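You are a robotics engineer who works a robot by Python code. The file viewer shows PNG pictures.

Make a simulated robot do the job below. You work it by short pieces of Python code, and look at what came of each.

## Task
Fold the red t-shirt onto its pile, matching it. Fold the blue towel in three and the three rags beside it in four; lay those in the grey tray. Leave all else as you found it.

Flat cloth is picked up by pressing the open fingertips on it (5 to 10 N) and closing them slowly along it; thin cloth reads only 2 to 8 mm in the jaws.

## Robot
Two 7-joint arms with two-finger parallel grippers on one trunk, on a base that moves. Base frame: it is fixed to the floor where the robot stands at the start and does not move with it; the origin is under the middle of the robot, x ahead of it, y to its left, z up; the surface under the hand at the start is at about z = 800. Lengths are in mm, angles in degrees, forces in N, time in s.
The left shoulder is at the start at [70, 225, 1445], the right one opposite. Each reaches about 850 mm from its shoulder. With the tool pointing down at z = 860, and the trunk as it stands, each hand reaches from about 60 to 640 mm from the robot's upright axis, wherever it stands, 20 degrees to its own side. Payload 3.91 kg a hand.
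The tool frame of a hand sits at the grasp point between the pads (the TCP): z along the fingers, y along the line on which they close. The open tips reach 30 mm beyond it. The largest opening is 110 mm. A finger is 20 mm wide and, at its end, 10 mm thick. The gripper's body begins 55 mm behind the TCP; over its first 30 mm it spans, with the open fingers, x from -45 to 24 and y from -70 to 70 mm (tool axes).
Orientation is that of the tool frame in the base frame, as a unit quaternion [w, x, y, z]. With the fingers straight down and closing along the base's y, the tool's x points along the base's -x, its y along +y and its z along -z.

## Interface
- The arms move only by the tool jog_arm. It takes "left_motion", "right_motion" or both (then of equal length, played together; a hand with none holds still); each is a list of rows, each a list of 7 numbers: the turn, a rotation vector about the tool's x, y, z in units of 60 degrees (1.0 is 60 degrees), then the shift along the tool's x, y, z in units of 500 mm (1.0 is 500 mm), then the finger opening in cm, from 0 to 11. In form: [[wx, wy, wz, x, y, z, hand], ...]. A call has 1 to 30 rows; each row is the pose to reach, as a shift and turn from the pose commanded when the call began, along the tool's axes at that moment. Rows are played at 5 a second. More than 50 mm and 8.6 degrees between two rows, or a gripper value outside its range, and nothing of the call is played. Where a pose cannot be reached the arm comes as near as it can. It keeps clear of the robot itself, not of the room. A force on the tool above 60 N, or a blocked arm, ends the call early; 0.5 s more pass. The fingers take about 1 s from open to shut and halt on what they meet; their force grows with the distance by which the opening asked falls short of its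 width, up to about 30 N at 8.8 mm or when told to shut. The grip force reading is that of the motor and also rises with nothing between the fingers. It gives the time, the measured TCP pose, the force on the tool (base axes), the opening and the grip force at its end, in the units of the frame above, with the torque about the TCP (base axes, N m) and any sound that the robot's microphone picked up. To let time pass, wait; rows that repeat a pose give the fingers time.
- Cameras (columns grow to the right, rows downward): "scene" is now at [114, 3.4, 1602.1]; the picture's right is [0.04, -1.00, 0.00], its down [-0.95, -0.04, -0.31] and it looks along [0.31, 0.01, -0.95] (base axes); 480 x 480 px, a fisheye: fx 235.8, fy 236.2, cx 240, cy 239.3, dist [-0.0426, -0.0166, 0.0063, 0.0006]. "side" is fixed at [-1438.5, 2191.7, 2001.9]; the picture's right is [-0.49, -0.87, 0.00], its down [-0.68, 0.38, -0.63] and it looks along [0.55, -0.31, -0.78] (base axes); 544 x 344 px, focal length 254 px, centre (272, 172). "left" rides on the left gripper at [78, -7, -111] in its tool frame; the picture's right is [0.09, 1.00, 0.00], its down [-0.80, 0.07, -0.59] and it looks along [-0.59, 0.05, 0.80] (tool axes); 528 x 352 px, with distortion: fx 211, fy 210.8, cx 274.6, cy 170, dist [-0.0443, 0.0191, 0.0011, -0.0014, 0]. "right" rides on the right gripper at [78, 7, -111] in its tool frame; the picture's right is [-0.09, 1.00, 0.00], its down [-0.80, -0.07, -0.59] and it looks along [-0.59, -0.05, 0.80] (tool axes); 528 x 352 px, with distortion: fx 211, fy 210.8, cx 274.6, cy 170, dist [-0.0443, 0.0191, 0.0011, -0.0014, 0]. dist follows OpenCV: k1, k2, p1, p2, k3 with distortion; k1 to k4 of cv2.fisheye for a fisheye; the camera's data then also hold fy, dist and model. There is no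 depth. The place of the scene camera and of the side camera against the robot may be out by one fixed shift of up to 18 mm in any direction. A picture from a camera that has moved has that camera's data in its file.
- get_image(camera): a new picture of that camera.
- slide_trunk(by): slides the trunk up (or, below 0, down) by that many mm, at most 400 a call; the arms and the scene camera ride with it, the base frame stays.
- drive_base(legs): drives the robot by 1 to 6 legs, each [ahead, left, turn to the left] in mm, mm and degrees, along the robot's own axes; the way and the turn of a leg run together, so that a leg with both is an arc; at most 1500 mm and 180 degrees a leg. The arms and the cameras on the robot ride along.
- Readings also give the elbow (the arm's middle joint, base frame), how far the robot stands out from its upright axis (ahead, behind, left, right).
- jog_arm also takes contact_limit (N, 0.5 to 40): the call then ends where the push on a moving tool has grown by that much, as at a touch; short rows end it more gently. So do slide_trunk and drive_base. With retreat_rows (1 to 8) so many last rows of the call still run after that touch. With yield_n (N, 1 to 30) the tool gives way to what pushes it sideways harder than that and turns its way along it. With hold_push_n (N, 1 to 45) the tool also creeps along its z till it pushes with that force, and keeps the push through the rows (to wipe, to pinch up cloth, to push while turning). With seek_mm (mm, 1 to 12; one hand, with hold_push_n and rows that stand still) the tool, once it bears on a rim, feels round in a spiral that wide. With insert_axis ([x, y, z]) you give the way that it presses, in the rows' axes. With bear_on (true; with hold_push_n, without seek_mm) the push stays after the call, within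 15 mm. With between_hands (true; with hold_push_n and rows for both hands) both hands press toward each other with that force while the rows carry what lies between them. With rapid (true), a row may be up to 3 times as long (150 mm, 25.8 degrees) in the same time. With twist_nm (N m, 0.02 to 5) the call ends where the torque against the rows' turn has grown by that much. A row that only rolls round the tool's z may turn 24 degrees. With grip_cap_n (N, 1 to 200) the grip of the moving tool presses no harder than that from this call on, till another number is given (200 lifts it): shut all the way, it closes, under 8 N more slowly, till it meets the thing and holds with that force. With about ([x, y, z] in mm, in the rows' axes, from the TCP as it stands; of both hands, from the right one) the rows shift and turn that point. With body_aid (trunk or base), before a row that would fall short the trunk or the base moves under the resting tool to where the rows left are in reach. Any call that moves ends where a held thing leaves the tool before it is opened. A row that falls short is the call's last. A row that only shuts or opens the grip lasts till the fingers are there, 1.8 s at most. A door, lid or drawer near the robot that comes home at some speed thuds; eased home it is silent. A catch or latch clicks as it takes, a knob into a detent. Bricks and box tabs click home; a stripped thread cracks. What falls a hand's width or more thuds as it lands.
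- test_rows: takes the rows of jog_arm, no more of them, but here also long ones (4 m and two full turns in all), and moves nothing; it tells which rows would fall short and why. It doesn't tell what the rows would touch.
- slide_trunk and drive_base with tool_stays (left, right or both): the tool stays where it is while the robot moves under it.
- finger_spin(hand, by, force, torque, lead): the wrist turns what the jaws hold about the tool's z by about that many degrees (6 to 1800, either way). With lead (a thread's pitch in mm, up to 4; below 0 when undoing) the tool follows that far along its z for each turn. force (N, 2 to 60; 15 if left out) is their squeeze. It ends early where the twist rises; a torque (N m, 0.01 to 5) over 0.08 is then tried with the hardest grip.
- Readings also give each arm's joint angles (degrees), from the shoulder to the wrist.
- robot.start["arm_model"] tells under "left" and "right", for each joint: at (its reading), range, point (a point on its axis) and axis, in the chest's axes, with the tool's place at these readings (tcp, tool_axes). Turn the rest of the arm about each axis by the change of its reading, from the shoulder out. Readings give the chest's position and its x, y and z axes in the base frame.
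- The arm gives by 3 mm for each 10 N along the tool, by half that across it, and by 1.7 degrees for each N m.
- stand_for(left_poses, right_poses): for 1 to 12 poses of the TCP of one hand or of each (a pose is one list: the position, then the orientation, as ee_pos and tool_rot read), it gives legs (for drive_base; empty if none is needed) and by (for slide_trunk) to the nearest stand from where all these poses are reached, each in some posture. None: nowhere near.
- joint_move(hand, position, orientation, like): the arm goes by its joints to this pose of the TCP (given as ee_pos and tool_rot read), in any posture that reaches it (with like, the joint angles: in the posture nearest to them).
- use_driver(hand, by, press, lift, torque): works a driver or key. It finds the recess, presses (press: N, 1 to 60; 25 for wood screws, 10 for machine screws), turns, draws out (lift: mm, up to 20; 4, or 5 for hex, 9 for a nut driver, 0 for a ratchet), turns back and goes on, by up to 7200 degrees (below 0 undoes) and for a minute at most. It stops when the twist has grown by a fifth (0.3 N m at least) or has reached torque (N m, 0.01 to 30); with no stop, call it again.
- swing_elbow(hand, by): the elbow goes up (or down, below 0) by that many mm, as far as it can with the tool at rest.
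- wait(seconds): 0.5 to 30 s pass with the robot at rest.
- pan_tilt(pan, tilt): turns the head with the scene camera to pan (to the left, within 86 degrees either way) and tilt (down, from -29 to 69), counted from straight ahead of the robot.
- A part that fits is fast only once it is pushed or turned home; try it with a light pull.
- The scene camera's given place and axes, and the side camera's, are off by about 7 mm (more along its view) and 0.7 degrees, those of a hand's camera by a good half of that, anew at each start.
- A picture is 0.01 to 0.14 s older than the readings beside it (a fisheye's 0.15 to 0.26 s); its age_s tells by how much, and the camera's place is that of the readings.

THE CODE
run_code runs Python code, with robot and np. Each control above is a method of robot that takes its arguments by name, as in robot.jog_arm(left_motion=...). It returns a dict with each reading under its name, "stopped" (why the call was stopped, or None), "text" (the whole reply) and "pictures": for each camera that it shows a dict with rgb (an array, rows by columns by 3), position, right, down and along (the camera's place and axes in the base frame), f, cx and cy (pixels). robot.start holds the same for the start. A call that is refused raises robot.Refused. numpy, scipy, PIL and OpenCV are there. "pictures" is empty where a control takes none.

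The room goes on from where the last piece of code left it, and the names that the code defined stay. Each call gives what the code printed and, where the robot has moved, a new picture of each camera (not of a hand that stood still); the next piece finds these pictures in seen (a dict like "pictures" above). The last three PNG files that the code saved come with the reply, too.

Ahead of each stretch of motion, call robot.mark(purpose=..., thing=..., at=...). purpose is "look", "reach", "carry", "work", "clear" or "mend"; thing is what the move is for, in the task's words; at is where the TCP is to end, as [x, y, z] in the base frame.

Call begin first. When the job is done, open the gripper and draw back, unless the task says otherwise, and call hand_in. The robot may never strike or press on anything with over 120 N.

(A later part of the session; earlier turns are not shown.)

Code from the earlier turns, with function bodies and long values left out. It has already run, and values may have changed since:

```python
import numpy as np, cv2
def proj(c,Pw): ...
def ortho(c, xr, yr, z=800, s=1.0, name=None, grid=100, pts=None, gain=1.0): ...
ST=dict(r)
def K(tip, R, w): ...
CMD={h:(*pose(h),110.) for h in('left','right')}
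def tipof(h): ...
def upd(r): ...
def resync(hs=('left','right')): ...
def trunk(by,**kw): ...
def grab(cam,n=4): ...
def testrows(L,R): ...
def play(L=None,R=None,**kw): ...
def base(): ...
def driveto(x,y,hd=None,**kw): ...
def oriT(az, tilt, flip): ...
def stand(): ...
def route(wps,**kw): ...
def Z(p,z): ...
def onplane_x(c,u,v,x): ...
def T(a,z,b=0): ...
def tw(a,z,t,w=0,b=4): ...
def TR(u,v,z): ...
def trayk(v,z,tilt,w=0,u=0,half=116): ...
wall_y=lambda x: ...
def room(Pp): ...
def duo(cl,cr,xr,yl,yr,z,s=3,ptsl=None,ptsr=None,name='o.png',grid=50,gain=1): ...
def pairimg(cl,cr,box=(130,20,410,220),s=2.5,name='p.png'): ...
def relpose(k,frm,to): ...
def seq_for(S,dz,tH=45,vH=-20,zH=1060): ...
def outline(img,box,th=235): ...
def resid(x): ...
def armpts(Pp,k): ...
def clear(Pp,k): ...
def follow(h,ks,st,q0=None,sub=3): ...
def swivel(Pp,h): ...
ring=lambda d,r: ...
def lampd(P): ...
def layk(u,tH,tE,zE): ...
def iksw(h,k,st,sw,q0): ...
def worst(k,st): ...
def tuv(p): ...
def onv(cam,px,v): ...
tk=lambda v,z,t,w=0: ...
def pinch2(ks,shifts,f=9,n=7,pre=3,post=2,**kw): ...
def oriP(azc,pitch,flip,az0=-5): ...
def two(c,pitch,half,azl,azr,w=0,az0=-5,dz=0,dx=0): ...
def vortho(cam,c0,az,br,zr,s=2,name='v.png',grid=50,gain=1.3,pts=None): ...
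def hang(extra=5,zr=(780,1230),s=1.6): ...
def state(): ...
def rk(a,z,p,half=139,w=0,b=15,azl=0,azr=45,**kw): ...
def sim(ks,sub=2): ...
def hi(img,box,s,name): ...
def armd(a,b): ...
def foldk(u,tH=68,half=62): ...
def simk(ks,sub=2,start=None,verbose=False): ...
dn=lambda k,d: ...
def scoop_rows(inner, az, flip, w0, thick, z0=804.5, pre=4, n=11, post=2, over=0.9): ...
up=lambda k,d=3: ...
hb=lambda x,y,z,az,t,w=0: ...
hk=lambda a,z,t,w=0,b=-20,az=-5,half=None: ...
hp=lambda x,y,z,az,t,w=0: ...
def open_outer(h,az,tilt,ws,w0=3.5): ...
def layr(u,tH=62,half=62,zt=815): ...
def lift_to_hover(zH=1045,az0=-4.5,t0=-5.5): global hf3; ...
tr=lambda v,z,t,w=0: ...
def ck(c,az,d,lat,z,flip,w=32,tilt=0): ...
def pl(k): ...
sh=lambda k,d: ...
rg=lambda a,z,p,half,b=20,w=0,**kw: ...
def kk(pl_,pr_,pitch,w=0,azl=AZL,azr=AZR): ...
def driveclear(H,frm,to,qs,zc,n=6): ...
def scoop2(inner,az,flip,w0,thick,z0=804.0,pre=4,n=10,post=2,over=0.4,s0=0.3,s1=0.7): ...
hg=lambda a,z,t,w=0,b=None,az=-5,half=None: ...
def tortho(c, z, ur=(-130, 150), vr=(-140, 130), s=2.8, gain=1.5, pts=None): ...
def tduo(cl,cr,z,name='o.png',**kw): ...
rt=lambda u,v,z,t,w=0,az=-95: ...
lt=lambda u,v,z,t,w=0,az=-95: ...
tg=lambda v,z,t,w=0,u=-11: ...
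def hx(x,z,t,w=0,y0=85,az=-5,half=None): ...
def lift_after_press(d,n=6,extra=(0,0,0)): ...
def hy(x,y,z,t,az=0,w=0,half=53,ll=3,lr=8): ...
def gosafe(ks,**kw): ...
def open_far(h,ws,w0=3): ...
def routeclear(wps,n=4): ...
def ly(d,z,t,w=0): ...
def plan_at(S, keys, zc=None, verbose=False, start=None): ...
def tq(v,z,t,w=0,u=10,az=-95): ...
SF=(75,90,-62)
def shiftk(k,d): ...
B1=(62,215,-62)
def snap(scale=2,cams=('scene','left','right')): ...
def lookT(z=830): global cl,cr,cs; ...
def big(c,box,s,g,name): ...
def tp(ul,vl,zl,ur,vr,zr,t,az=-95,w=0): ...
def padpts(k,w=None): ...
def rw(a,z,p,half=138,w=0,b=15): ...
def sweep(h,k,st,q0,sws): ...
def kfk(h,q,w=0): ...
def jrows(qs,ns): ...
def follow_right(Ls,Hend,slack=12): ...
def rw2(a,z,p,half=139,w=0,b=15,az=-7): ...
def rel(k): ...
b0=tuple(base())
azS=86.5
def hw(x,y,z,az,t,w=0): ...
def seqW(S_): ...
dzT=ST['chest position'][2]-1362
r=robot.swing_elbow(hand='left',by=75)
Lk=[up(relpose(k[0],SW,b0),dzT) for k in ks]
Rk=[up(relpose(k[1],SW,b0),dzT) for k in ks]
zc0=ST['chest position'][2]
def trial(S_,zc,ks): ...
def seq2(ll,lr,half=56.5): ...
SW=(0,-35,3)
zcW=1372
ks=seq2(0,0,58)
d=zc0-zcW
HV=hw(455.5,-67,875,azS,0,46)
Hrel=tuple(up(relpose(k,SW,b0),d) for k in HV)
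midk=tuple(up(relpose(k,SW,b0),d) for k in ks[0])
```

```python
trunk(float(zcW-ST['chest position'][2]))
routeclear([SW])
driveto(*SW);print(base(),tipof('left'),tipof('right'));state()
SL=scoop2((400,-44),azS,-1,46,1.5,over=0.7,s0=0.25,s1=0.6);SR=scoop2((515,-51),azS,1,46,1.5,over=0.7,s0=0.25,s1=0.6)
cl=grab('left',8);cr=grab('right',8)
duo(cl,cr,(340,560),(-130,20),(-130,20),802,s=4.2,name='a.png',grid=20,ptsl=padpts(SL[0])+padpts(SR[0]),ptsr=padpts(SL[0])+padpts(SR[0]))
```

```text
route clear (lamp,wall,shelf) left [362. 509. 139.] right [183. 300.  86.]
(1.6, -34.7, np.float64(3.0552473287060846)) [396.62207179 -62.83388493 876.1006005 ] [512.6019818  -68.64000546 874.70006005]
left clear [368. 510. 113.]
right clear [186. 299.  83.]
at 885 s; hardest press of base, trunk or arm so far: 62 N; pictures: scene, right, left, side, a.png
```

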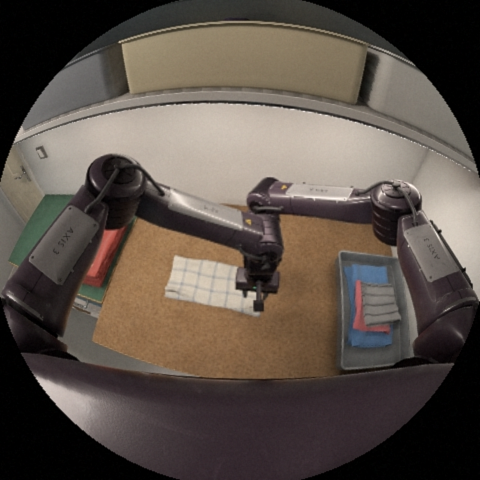

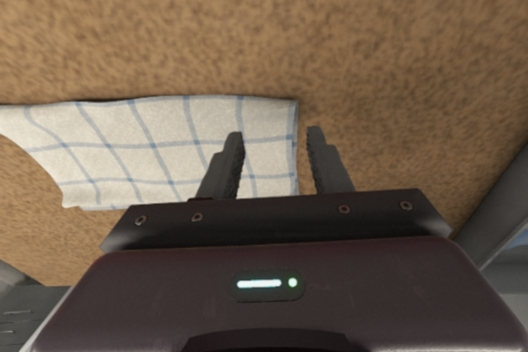

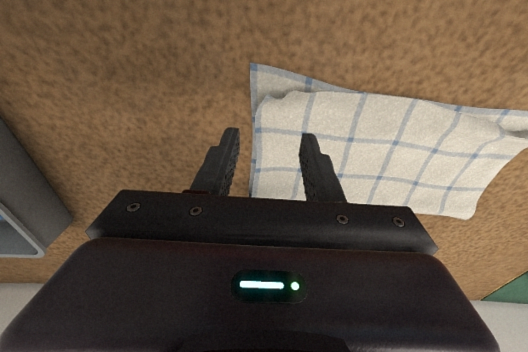

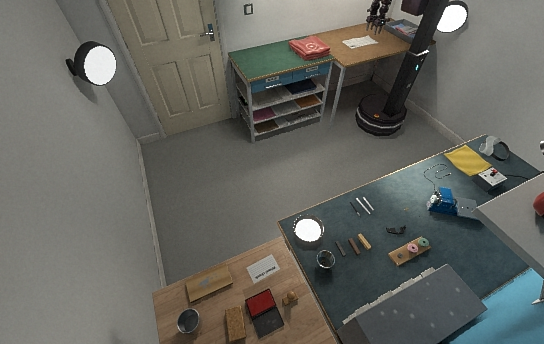

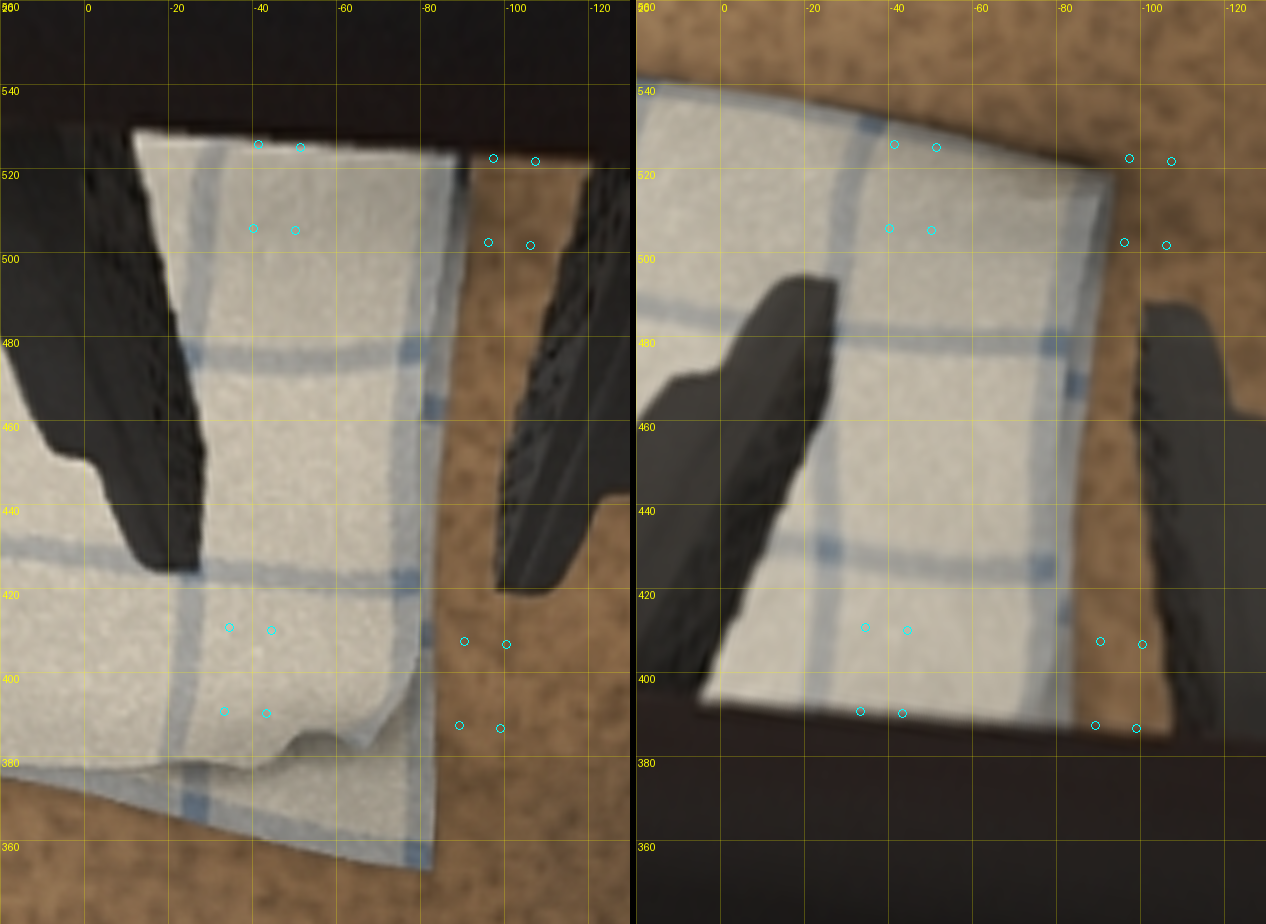

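```python
cl=grab('left',16);cr=grab('right',16)
big(cl,(240,55,320,125),13,1.25,'a.png')
u_,v_,ok=proj(cr,np.array([383,-65,803.]));print(u_,v_,cl['position'],cr['position'])
big(cr,(240,150,320,220),13,1.25,'b.png')
```

```text
285.99140237630115 198.74498091333504 [ 318.92825  -61.9007  1017.0091 ] [ 591.1  -81.3 1016.9]
at 885 s; hardest press of base, trunk or arm so far: 62 N; pictures: a.png, b.png
```

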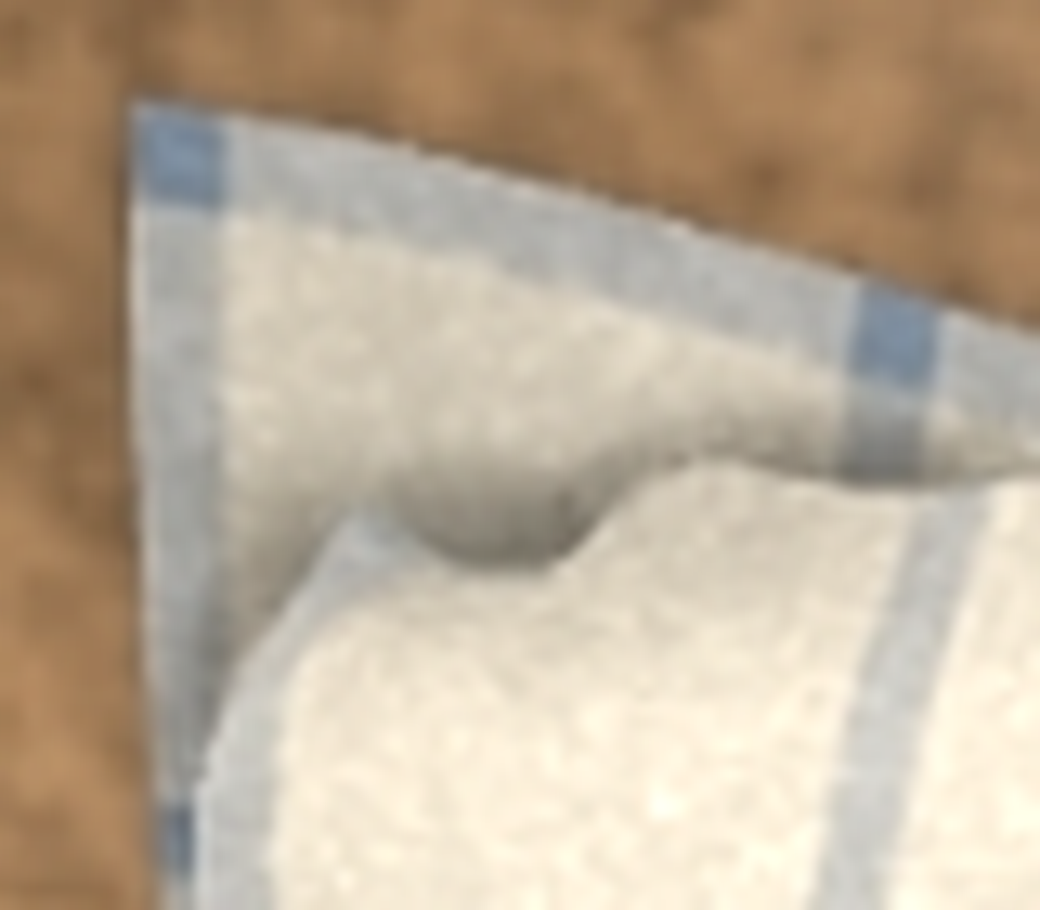

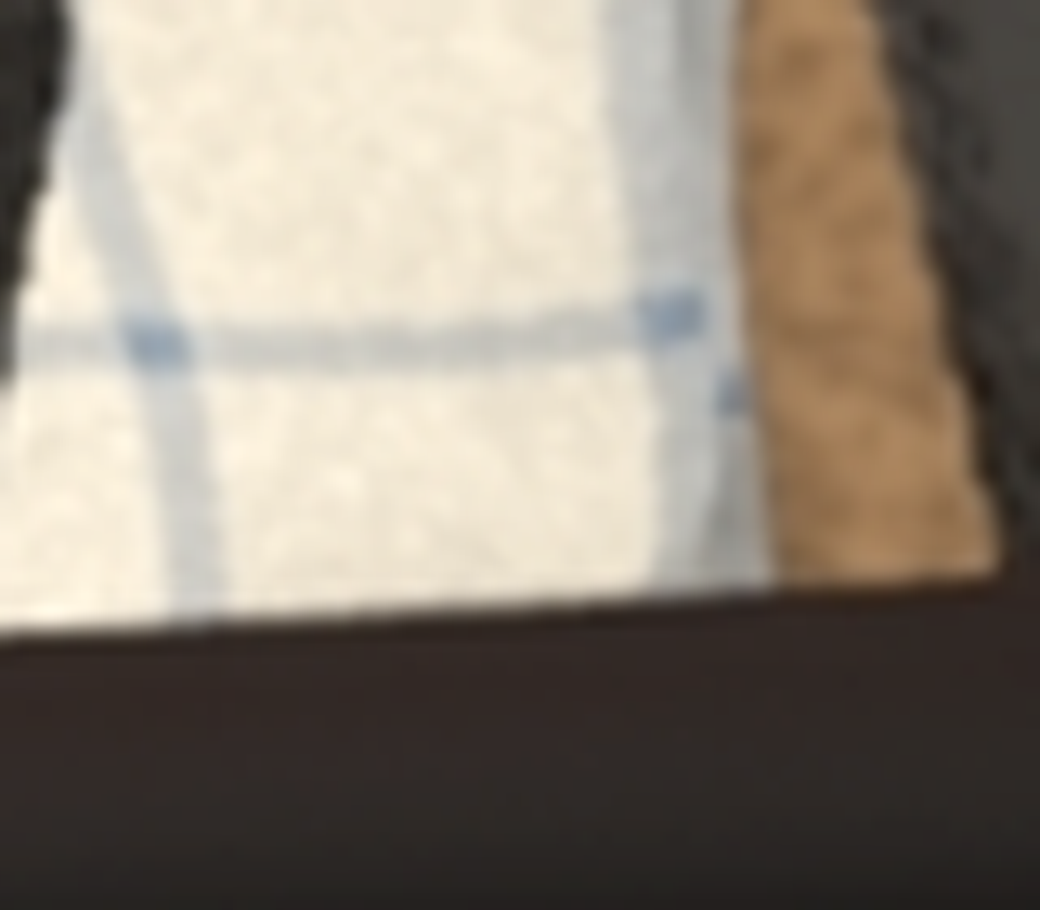

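```python
SL=scoop2((398,-42.5),azS,-1,46,1.5,z0=804,over=0.7,s0=0.25,s1=0.6);SR=scoop2((512.5,-52),azS,1,46,1.5,z0=804,over=0.7,s0=0.25,s1=0.6)
ks=[(up(SL[0],20),up(SR[0],20)),(up(SL[0],2),up(SR[0],2))]
simk(ks+[(SL[-1],SR[-1])])
gosafe(ks,step=22)
print(tipof('left'),tipof('right'),ST['left_ft_force'],ST['right_ft_force'],ST['left_joint angles'])
cl=grab('left',8);cr=grab('right',8)
ortho(cl,(340,470),(-125,-5),z=802,s=5.4,name='a.png',grid=20,pts=padpts(SL[0]));ortho(cr,(440,570),(-125,-5),z=802,s=5.4,name='b.png',grid=20,pts=padpts(SR[0]));print(testrows(SL,SR))
```

```text
every row is in reach
left err 0.2 clear [370. 505. 122.] q4 65 end [  73.   -9. -128.   66.  -56.   -4.  163.] [ 336.  146. 1276.]
right err 0.2 clear [185. 302.  85.] q4 53 end [  69.    6. -116.   53.  -51.    2.  -32.] [ 358. -257. 1259.]
arms 96
stopped None
[396.4470079  -64.00372024 805.91375196] [510.56019698 -73.77898982 805.60869193] [0.4, -0.3, -1.5] [0.5, 1.2, -0.1] [70.3, -7.5, -122.2, 65.1, -57.1, -7.2, 160.0]
every row is in reach
at 886 s; hardest press of base, trunk or arm so far: 62 N; pictures: scene, right, left, side, a.png, b.png
```

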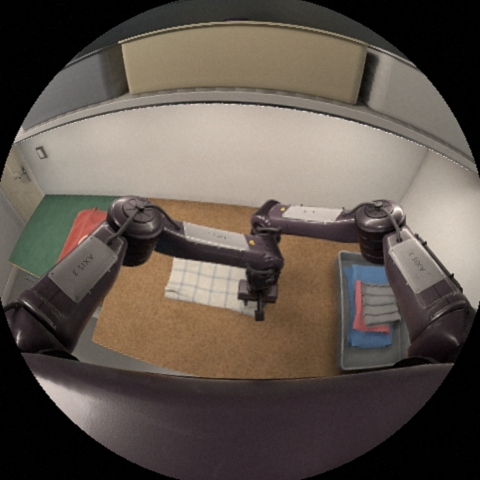

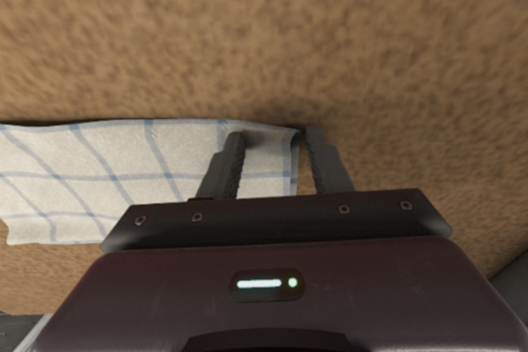

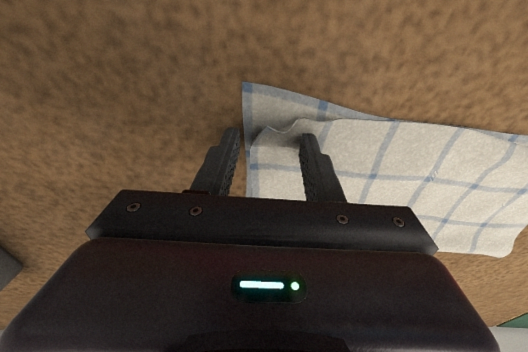

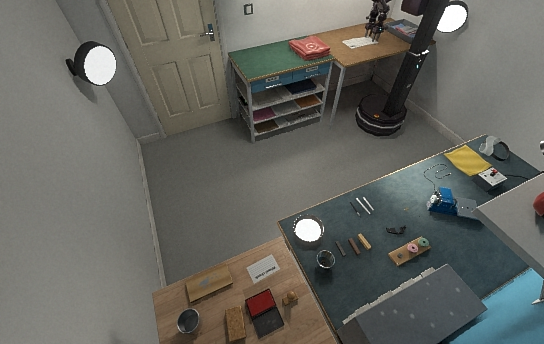

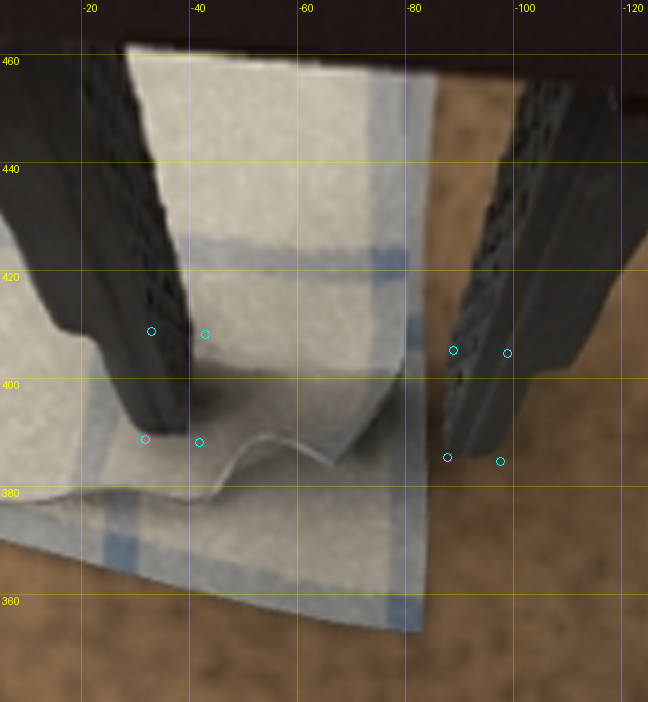

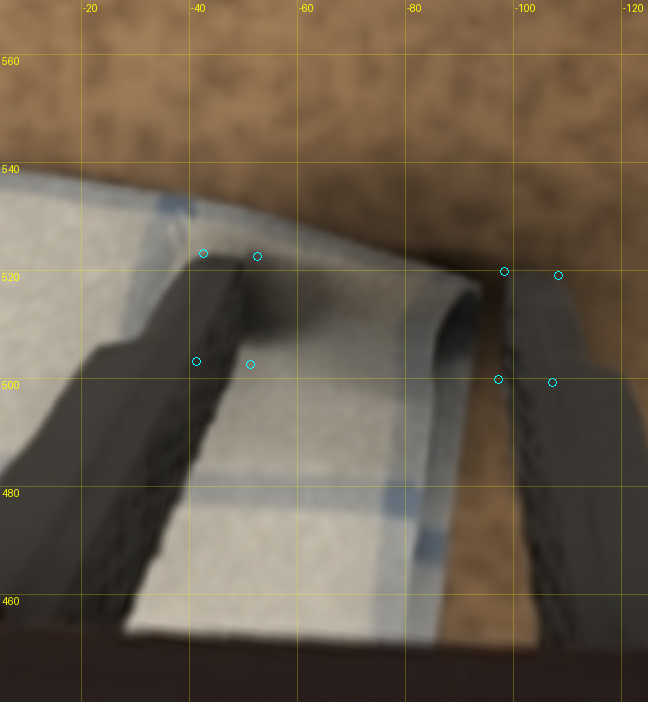

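```python
robot.mark(purpose='work',thing='white rag',at=[float(x) for x in SL[-1][0]])
r=play(SL,SR,hold_push_n=14,grip_cap_n=25)
print(r['stopped'],ST['left_width'],ST['right_width'],ST['left_ft_force'],ST['right_ft_force'],tipof('left'),tipof('right'))
cl=grab('left',8);cr=grab('right',8)
pairimg(cl,cr,box=(180,60,370,210),s=3.6,name='b.png')
```

```text
None 5.4 3.5 [1.1, -5.8, 11.9] [-2.2, -3.5, 14.1] [397.55102645 -47.84898394 801.70134608] [513.65407492 -55.30934506 801.79648491]
at 890 s; hardest press of base, trunk or arm so far: 62 N; pictures: scene, right, left, side, b.png
```

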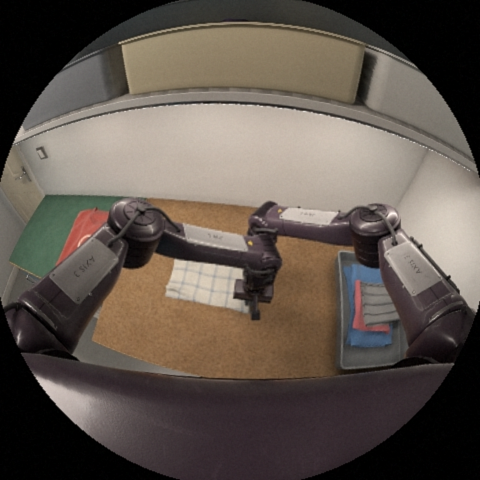

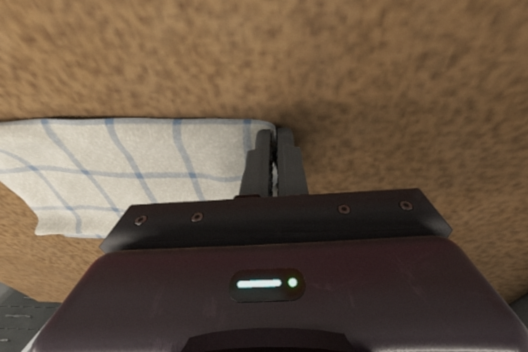

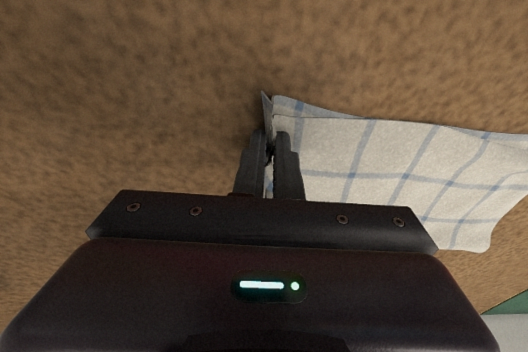

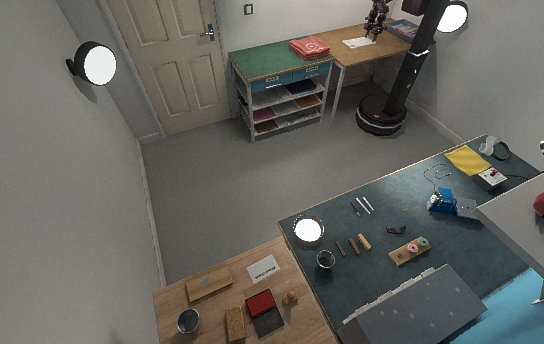

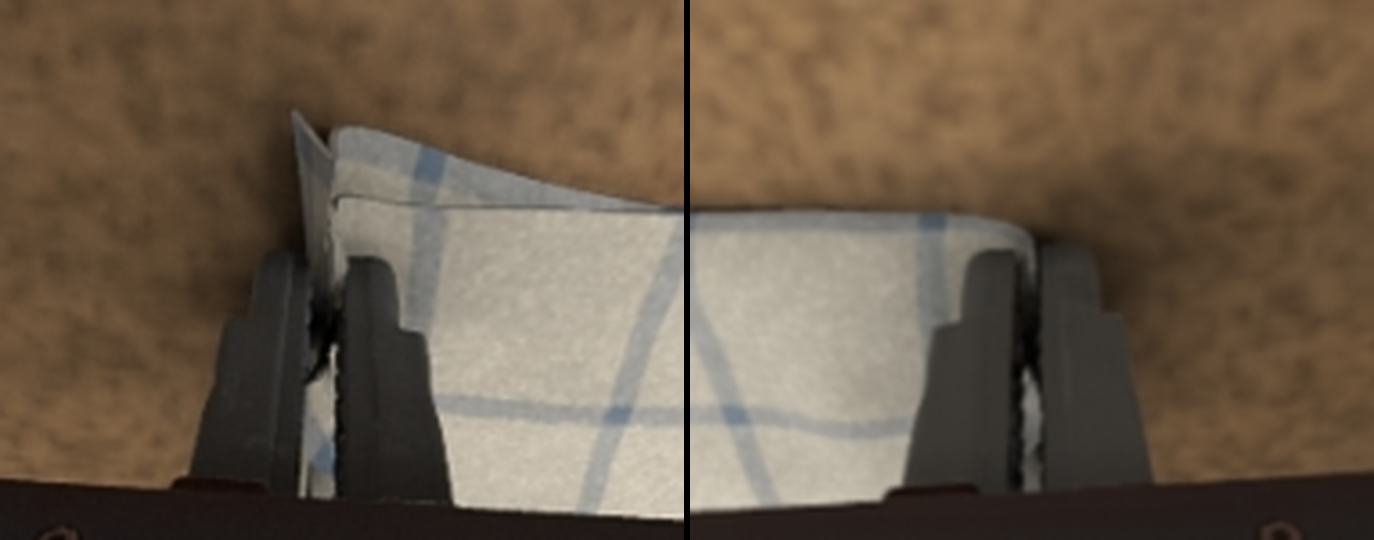

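```python
robot.mark(purpose='carry',thing='white rag',at=[420,-300,1130])
lift_after_press(32,n=6,extra=(0,6,0))
print(ST['left_width'],ST['right_width'],tipof('left'),tipof('right'))
hf3=57.5;hfw=57.5
b0=tuple(base())
TA=tuple(relpose(k,SF,b0) for k in tq(50,1128,60,u=20,az=-82))
print([(k[0]+k[1][:,2]*30).round() for k in TA])
ks=[hw(465,-5,890,80,10),hw(495,10,965,55,25),hw(530,10,1050,25,45),hw(570,0,1100,0,55),TA]
simk(ks,verbose=True)
```

```text
4.3 3.2 [397.8962865  -36.66817808 827.61630905] [511.69785557 -46.18807371 827.50600262]
[array([ 632.,   82., 1128.]), array([ 598.,  -28., 1128.])]
every row is in reach
left err 0.4 clear [389. 527.  98.] q4 69 end [ 116.   33. -141.  108.   -6.  -34.   39.] [ 287.  358. 1473.]
     [  73.   -4. -120.   70.  -62.   -9.  161.] [ 338.  170. 1276.] [389. 527. 157.]
     [  82.    1. -119.   82.  -70.   -7.  160.] [ 351.  197. 1323.] [414. 559. 123.]
     [  94.   -3. -123.   90.  -78.  -10.  145.] [ 355.  180. 1387.] [414. 541.  98.]
     [ 108.   -2. -128.  105.  -76.  -27.  131.] [ 343.  181. 1456.] [413. 561. 107.]
     [ 119.    9. -138.  113.  -45.  -43.   94.] [ 320.  244. 1506.] [489. 638. 112.]
     [ 116.   33. -141.  108.   -6.  -34.   39.] [ 287.  358. 1473.] [556. 696. 102.]
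right err 0.4 clear [163. 150.  92.] q4 57 end [  49.    7.  -55.   90.  -77. -104.   54.] [ 314. -262. 1187.]
     [  71.    8. -114.   57.  -54.    0.  -31.] [ 361. -264. 1271.] [186. 312. 117.]
     [  76.   12. -107.   66.  -57.   -1.  -22.] [ 368. -283. 1296.] [186. 298.  93.]
     [ 75.  30. -97.  88. -50. -13.  -0.] [ 346. -373. 1303.] [181. 206.  97.]
     [ 72.  41. -92. 111. -39. -44.  23.] [ 315. -426. 1302.] [169. 150. 119.]
     [ 62.  29. -74. 108. -68. -75.  55.] [ 327. -372. 1252.] [168. 206. 104.]
     [  49.    7.  -55.   90.  -77. -104.   54.] [ 314. -262. 1187.] [170. 312.  95.]
arms 93
at 893 s; hardest press of base, trunk or arm so far: 62 N; pictures: scene, right, left, side
```

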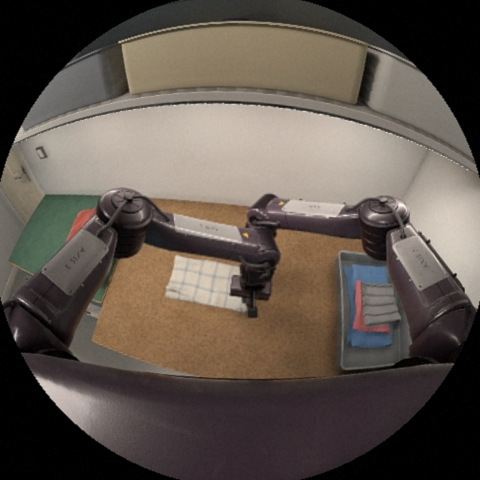

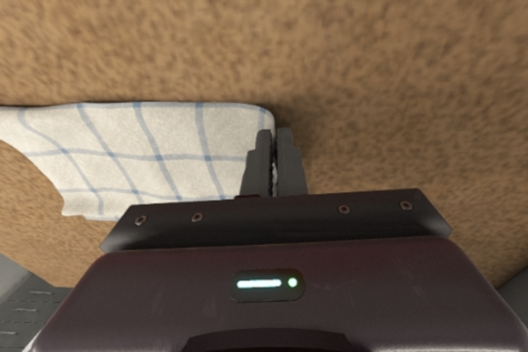

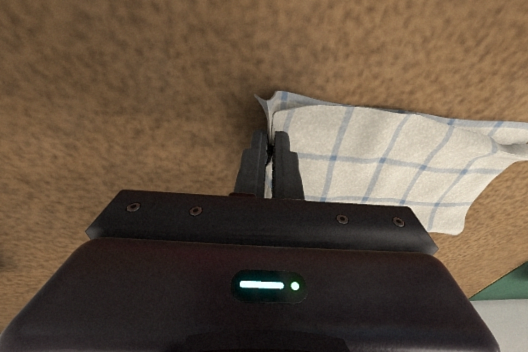

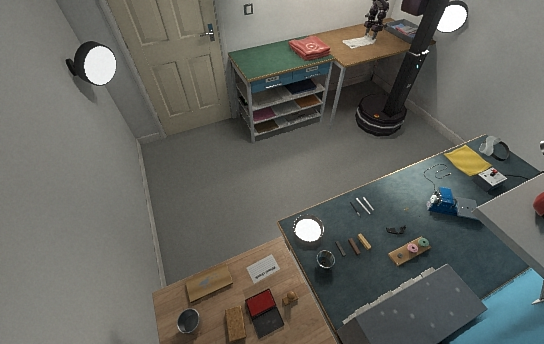

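```python
hf3=57;hfw=57
ks=[hw(465,-5,890,80,10),hw(495,10,965,55,25),hw(530,15,1050,25,45),hw(570,20,1118,0,56)]
gosafe(ks)
state();print(ST['left_elbow'],ST['right_elbow'],ST['left_joint angles'],ST['right_joint angles'],ST['left_width'],ST['right_width'],tipof('left'),tipof('right'))
hang(zr=(780,1200))
```

```text
stopped None
left clear [505. 657. 115.]
right clear [167. 233.  91.]
[308.0, 318.0, 1472.0] [322.0, -344.0, 1229.0] [112.8, 24.1, -128.2, 116.3, -48.2, -49.1, 81.1] [57.2, 23.5, -66.0, 106.7, -76.7, -80.1, 55.7] 4.1 3.2 [ 569.60099223   77.52757066 1117.46873167] [ 570.69456645  -37.48746793 1116.81163682]
at 899 s; hardest press of base, trunk or arm so far: 62 N; pictures: scene, right, left, side, v.png
```

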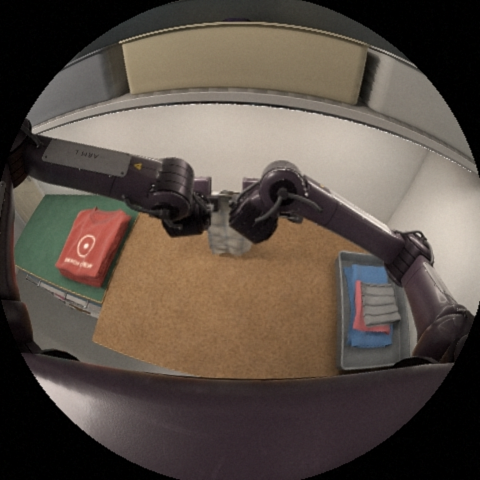

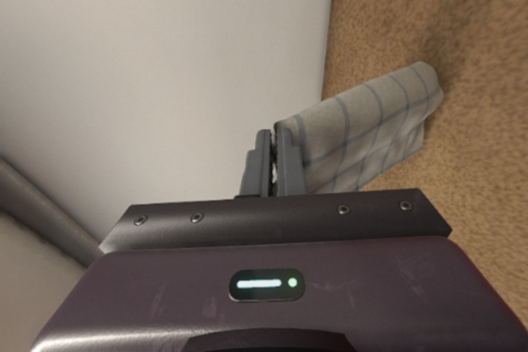

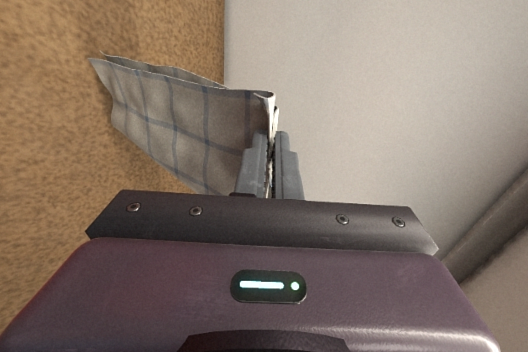

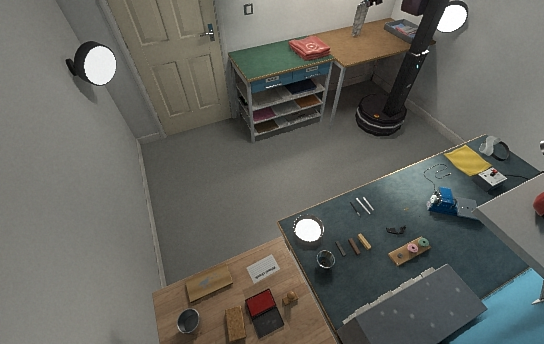

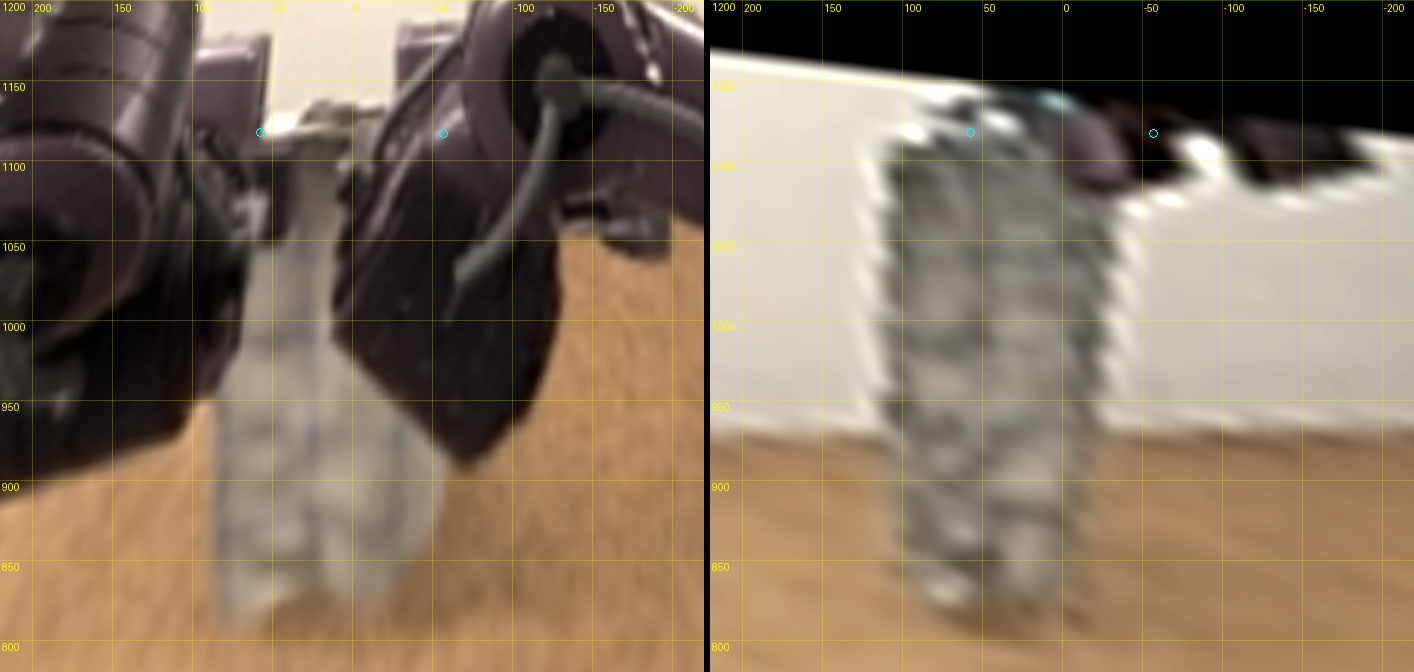

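```python
print(base(),ST['chest position'],ST['left_width'],ST['right_width'])
b0=tuple(base())
TA=tuple(relpose(k,SF,b0) for k in tq(50,1128,60,u=20,az=-82))
print('left now');sweep('left',CMD['left'],stand(),ST['left_joint angles'],range(120,-1,-20))
print('right now');sweep('right',CMD['right'],stand(),ST['right_joint angles'],range(60,150,15))
print('left TA');sweep('left',TA[0],stand(),[116,33,-141,108,-6,-34,39],range(120,-1,-20))
print('right TA');sweep('right',TA[1],stand(),[100,0,-125,90,-75,-55,120],range(140,50,-15))
```

```text
(-0.3, -32.7, np.float64(3.072410987909467)) [-0.3, -32.7, 1374.5] 4.1 3.2
left now
   120 [ 110.   26. -125.  115.  -49.  -50.   78.] err 0.0 elbow [ 311.  326. 1459.] [506. 657. 114.]
   100 [  92.   36. -106.  115.  -52.  -57.   61.] err 0.0 elbow [ 298.  370. 1380.] [506. 657. 114.]
   80 [ 69.  41. -81. 115. -49. -65.  39.] err 0.0 elbow [ 267.  390. 1292.] [506. 657. 125.]
   60 [ 40.  39. -57. 117. -24. -72.  -4.] err 0.0 elbow [ 209.  381. 1197.] [506. 657. 153.]
   40 [ 21.  27. -48. 117.  27. -72. -66.] err 0.0 elbow [ 161.  322. 1124.] [501. 657. 153.]
   20 [ 13.  11. -41. 115.  48. -66. -99.] err 0.0 elbow [ 134.  246. 1090.] [463. 657. 153.]
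   0 [   6.   -4.  -32.  115.   52.  -59. -121.] err 0.0 elbow [ 106.  166. 1080.] [443. 639. 153.]
right now
   60 [ 55.  25. -65. 107. -69. -81.  47.] err 0.0 elbow [ 319. -350. 1222.] [162. 227.  99.]
   75 [ 70.  23. -80. 105. -81. -72.  72.] err 0.8 elbow [ 352. -339. 1284.] [183. 240.  88.]
   90 [ 84.  21. -95. 105. -80. -63.  84.] err 0.0 elbow [ 368. -327. 1343.] [187. 254.  59.]
   105 [  96.   17. -108.  106.  -75.  -55.   93.] err 0.0 elbow [ 373. -307. 1400.] [187. 274.  36.]
   120 [ 107.   10. -120.  107.  -69.  -47.  101.] err 0.0 elbow [ 368. -277. 1452.] [187. 304.  43.]
   135 [ 116.    2. -130.  108.  -62.  -40.  109.] err 0.0 elbow [ 352. -238. 1497.] [187. 313.  62.]
left TA
   120 [ 108.   39. -131.  108.  -10.  -35.   31.] err 0.0 elbow [ 279.  384. 1438.] [556. 696. 110.]
   100 [  88.   48. -106.  108.  -16.  -37.   16.] err 0.0 elbow [ 258.  415. 1361.] [556. 696. 119.]
   80 [ 62.  49. -76. 108. -22. -41.  -1.] err 0.0 elbow [ 232.  418. 1280.] [556. 696. 130.]
   60 [ 40.  42. -49. 107. -26. -45. -18.] err 0.0 elbow [ 203.  392. 1203.] [556. 696. 130.]
   40 [ 25.  29. -30. 107. -28. -49. -36.] err 0.0 elbow [ 175.  340. 1141.] [556. 696. 130.]
   20 [ 16.  14. -17. 107. -26. -54. -56.] err 0.0 elbow [ 150.  270. 1100.] [554. 696. 130.]
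   0 [ 11.  -1.  -7. 108. -21. -58. -79.] err 0.0 elbow [ 131.  189. 1084.] [494. 696. 130.]
right TA
   140 [ 113.  -13. -131.   90.  -77.  -27.  126.] err 0.0 elbow [ 343. -156. 1478.] [187. 313.  79.]
   125 [ 107.   -6. -123.   89.  -81.  -36.  120.] err 8.8 elbow [ 361. -189. 1452.] [187. 313.  57.]
   110 [ 101.    1. -115.   89.  -81.  -45.  111.] err 24.9 elbow [ 374. -226. 1423.] [187. 313.  42.]
   95 [  89.    9. -102.   89.  -81.  -59.   98.] err 35.6 elbow [ 379. -266. 1368.] [187. 313.  42.]
   80 [ 72.  13. -83.  88. -81. -78.  82.] err 35.6 elbow [ 364. -286. 1288.] [187. 294.  85.]
   65 [ 57.  19. -77.  99.  -8. -97.   6.] err 0.0 elbow [ 328. -320. 1220.] [170. 258. 139.]
at 899 s; hardest press of base, trunk or arm so far: 62 N; pictures: none, as the robot has not moved
```

```python
routeclear([(-75,120,0)])
robot.mark(purpose='carry',thing='white rag',at=[380,-300,1143])
driveto(-75,120,0);print(base());state()
r=robot.swing_elbow(hand='right',by=265);upd(r);resync();print(r['stopped'],ST['right_elbow'],ST['right_joint angles'],ST['right_width'],ST['left_width']);state()
b0=tuple(base())
TA=tuple(relpose(k,SF,b0) for k in tq(50,1136,60,u=20,az=-82))
simk([TA],verbose=True)
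```

```text
route clear (lamp,wall,shelf) left [524. 688. 131.] right [174. 264. 107.]
(-74.2, 118.1, np.float64(-0.051566187638906434))
left clear [583. 777. 179.]
right clear [188. 359. 157.]
None [263.0, -107.0, 1500.0] [117.3, 2.6, -129.9, 109.2, -62.2, -39.3, 109.5] 3.2 4.1
left clear [583. 776. 179.]
right clear [287. 452. 161.]
every row is in reach
left err 0.4 clear [584. 777. 151.] q4 108 end [ 117.   32. -142.  109.   -7.  -34.   41.] [ 232.  491. 1481.]
     [ 113.   24. -129.  116.  -47.  -49.   80.] [ 256.  450. 1471.] [584. 777. 182.]
     [ 117.   32. -142.  109.   -7.  -34.   41.] [ 232.  491. 1481.] [651. 811. 151.]
right err 0.1 clear [287. 452. 158.] q4 89 end [ 113.  -11. -128.   90.  -79.  -29.  124.] [ 266.  -34. 1476.]
     [ 117.    3. -130.  109.  -61.  -39.  109.] [ 266. -106. 1499.] [287. 452. 160.]
     [ 113.  -11. -128.   90.  -79.  -29.  124.] [ 266.  -34. 1476.] [287. 452. 159.]
arms 109
at 904 s; hardest press of base, trunk or arm so far: 62 N; pictures: scene, right, left, side
```

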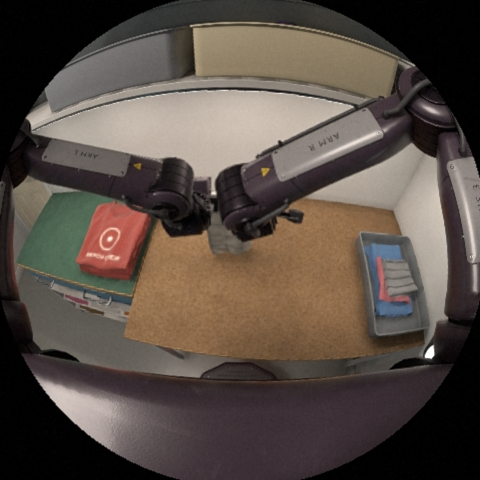

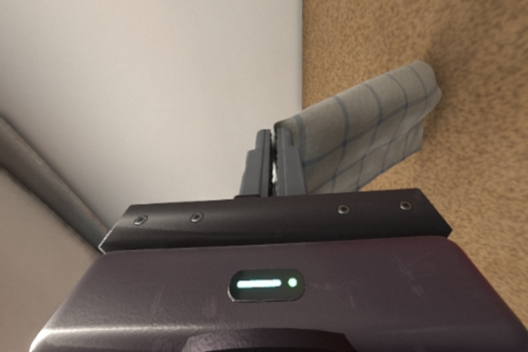

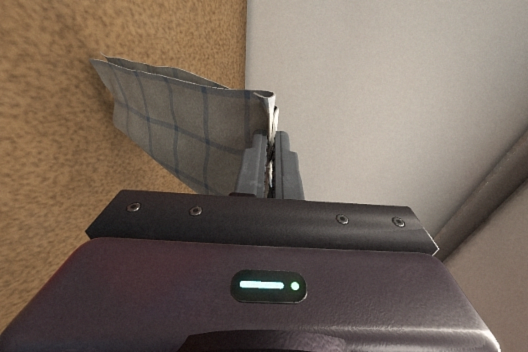

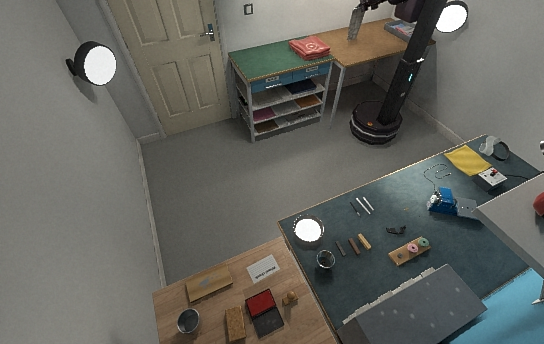

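```python
gosafe([TA])
r=robot.swing_elbow(hand='left',by=-315);upd(r);resync();print(r['stopped'],ST['left_elbow'],ST['left_joint angles'],ST['right_elbow'],ST['right_joint angles'],ST['left_width'],ST['right_width']);state()
routeclear([(20,180,-30),B1])
plan_at(B1,[tq(172,1102,60),tq(130,1072,60),tq(85,1030,60),tq(45,992,60)],verbose=True)
for S_ in [(68,88,-61.3),(70,78,-61.3)]:
    print(S_);plan_at(S_,[tq(-80,992,60),tq(-120,988,60),tq(-112,955,58),tq(-65,945,52),tq(-10,920,42),tq(20,895,32),tq(42,864,30),tq(80,885,32),tq(110,960,25)])
```

```text
stopped None
None [113.0, 458.0, 1126.0] [22.4, 24.5, -24.6, 108.6, -29.3, -52.3, -40.6] [267.0, -41.0, 1471.0] [111.6, -9.9, -126.1, 90.2, -81.2, -31.2, 124.0] 4.1 3.2
left clear [648. 809. 148.]
right clear [287. 452. 156.]
route clear (lamp,wall,shelf) left [305. 360. 112.] right [205. 334. 109.]
left err [0, 0, 0, 0] clear [264. 221. 147.] q4 [96, 84, 68, 49]
     [ 25.  26. -21.  96. -41. -34. -45.] [ 463.  202. 1135.] [323. 349. 147.]
     [ 29.  21. -25.  85. -35. -31. -52.] [ 451.  170. 1137.] [298. 307. 158.]
     [ 35.  15. -30.  69. -28. -25. -59.] [ 435.  132. 1145.] [276. 262. 160.]
     [ 42.   8. -33.  50. -23. -17. -64.] [ 416.   87. 1164.] [264. 221. 160.]
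right err [25, 8, 0, 0] clear [151. 221. 151.] q4 [77, 64, 51, 37]
     [ 108.  -19. -132.   77.  -79.  -20.  129.] [ 119. -135. 1449.] [235. 349. 151.]
     [  98.  -19. -134.   65.  -79.  -26.  122.] [ 123. -143. 1402.] [204. 307. 165.]
     [  89.  -19. -137.   51.  -73.  -29.  114.] [ 122. -145. 1357.] [176. 262. 197.]
     [  81.  -19. -141.   37.  -64.  -29.  104.] [ 119. -140. 1316.] [151. 221. 232.]
arms 108
(68, 88, -61.3)
left err [0, 0, 0, 0, 0, 0, 0, 0, 0] clear [225.  56. 142.] q4 [51, 31, 22, 45, 55, 53, 52, 69, 78]
right err [0, 0, 0, 0, 0, 0, 0, 0, 0] clear [100.  56. 175.] q4 [46, 37, 31, 42, 49, 49, 46, 55, 69]
arms 108
(70, 78, -61.3)
left err [0, 0, 0, 0, 0, 0, 0, 0, 0] clear [225.  56. 140.] q4 [56, 37, 32, 50, 59, 56, 56, 71, 80]
right err [0, 0, 0, 0, 0, 0, 0, 0, 0] clear [100.  56. 175.] q4 [49, 40, 35, 45, 51, 52, 48, 57, 71]
arms 108
at 910 s; hardest press of base, trunk or arm so far: 62 N; pictures: scene, right, left, side
```

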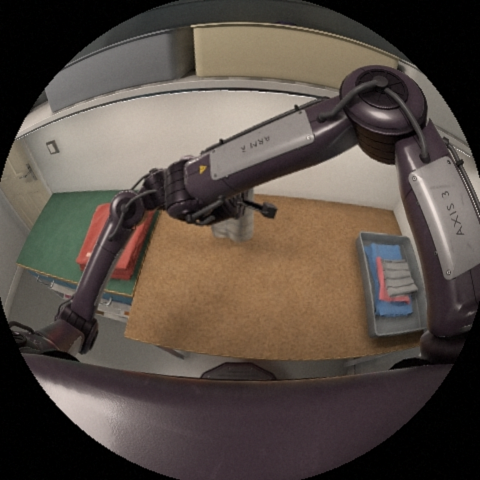

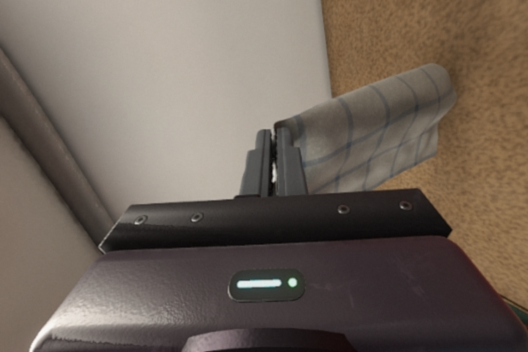

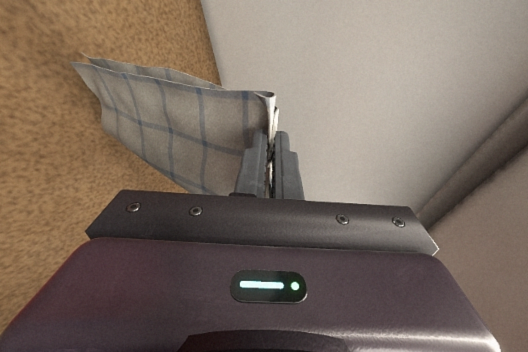

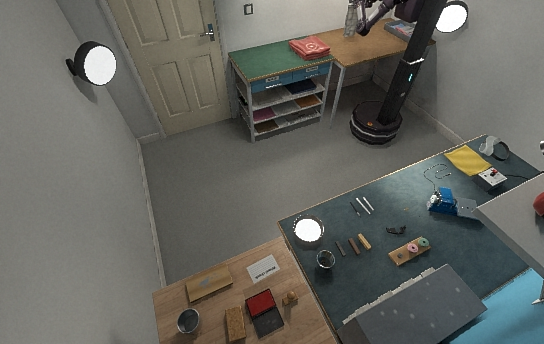

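```python
route([(20,180,-30),B1]);print(base(),tuv(tipof('left')),tuv(tipof('right')),ST['left_width'],ST['right_width']);state()
ks=[tq(172,1104,60,u=16,az=-85),tq(130,1074,60,u=14,az=-89),tq(85,1032,60,u=12,az=-93),tq(45,992,60,u=10,az=-94)]
simk(ks)
cs=grab('scene',8)
tortho(cs,835,ur=(-220,220),vr=(-150,260),s=2.2,gain=1.4).save('a.png')
```

```text
(64.6, 214.1, np.float64(-61.76909817061295)) [  55.   186.1 1136.2] [ -55.6  160.  1136.4] 4.1 3.2
left clear [309. 362. 126.]
right clear [209. 337. 161.]
every row is in reach
left err 0.1 clear [263. 222. 129.] q4 51 end [ 42.   8. -36.  51. -21. -17. -61.] [ 422.   90. 1164.]
right err 0.3 clear [148. 220. 160.] q4 41 end [  82.  -18. -142.   41.  -63.  -29.  106.] [ 119. -147. 1323.]
arms 108
at 916 s; hardest press of base, trunk or arm so far: 62 N; pictures: scene, right, left, side, a.png
```

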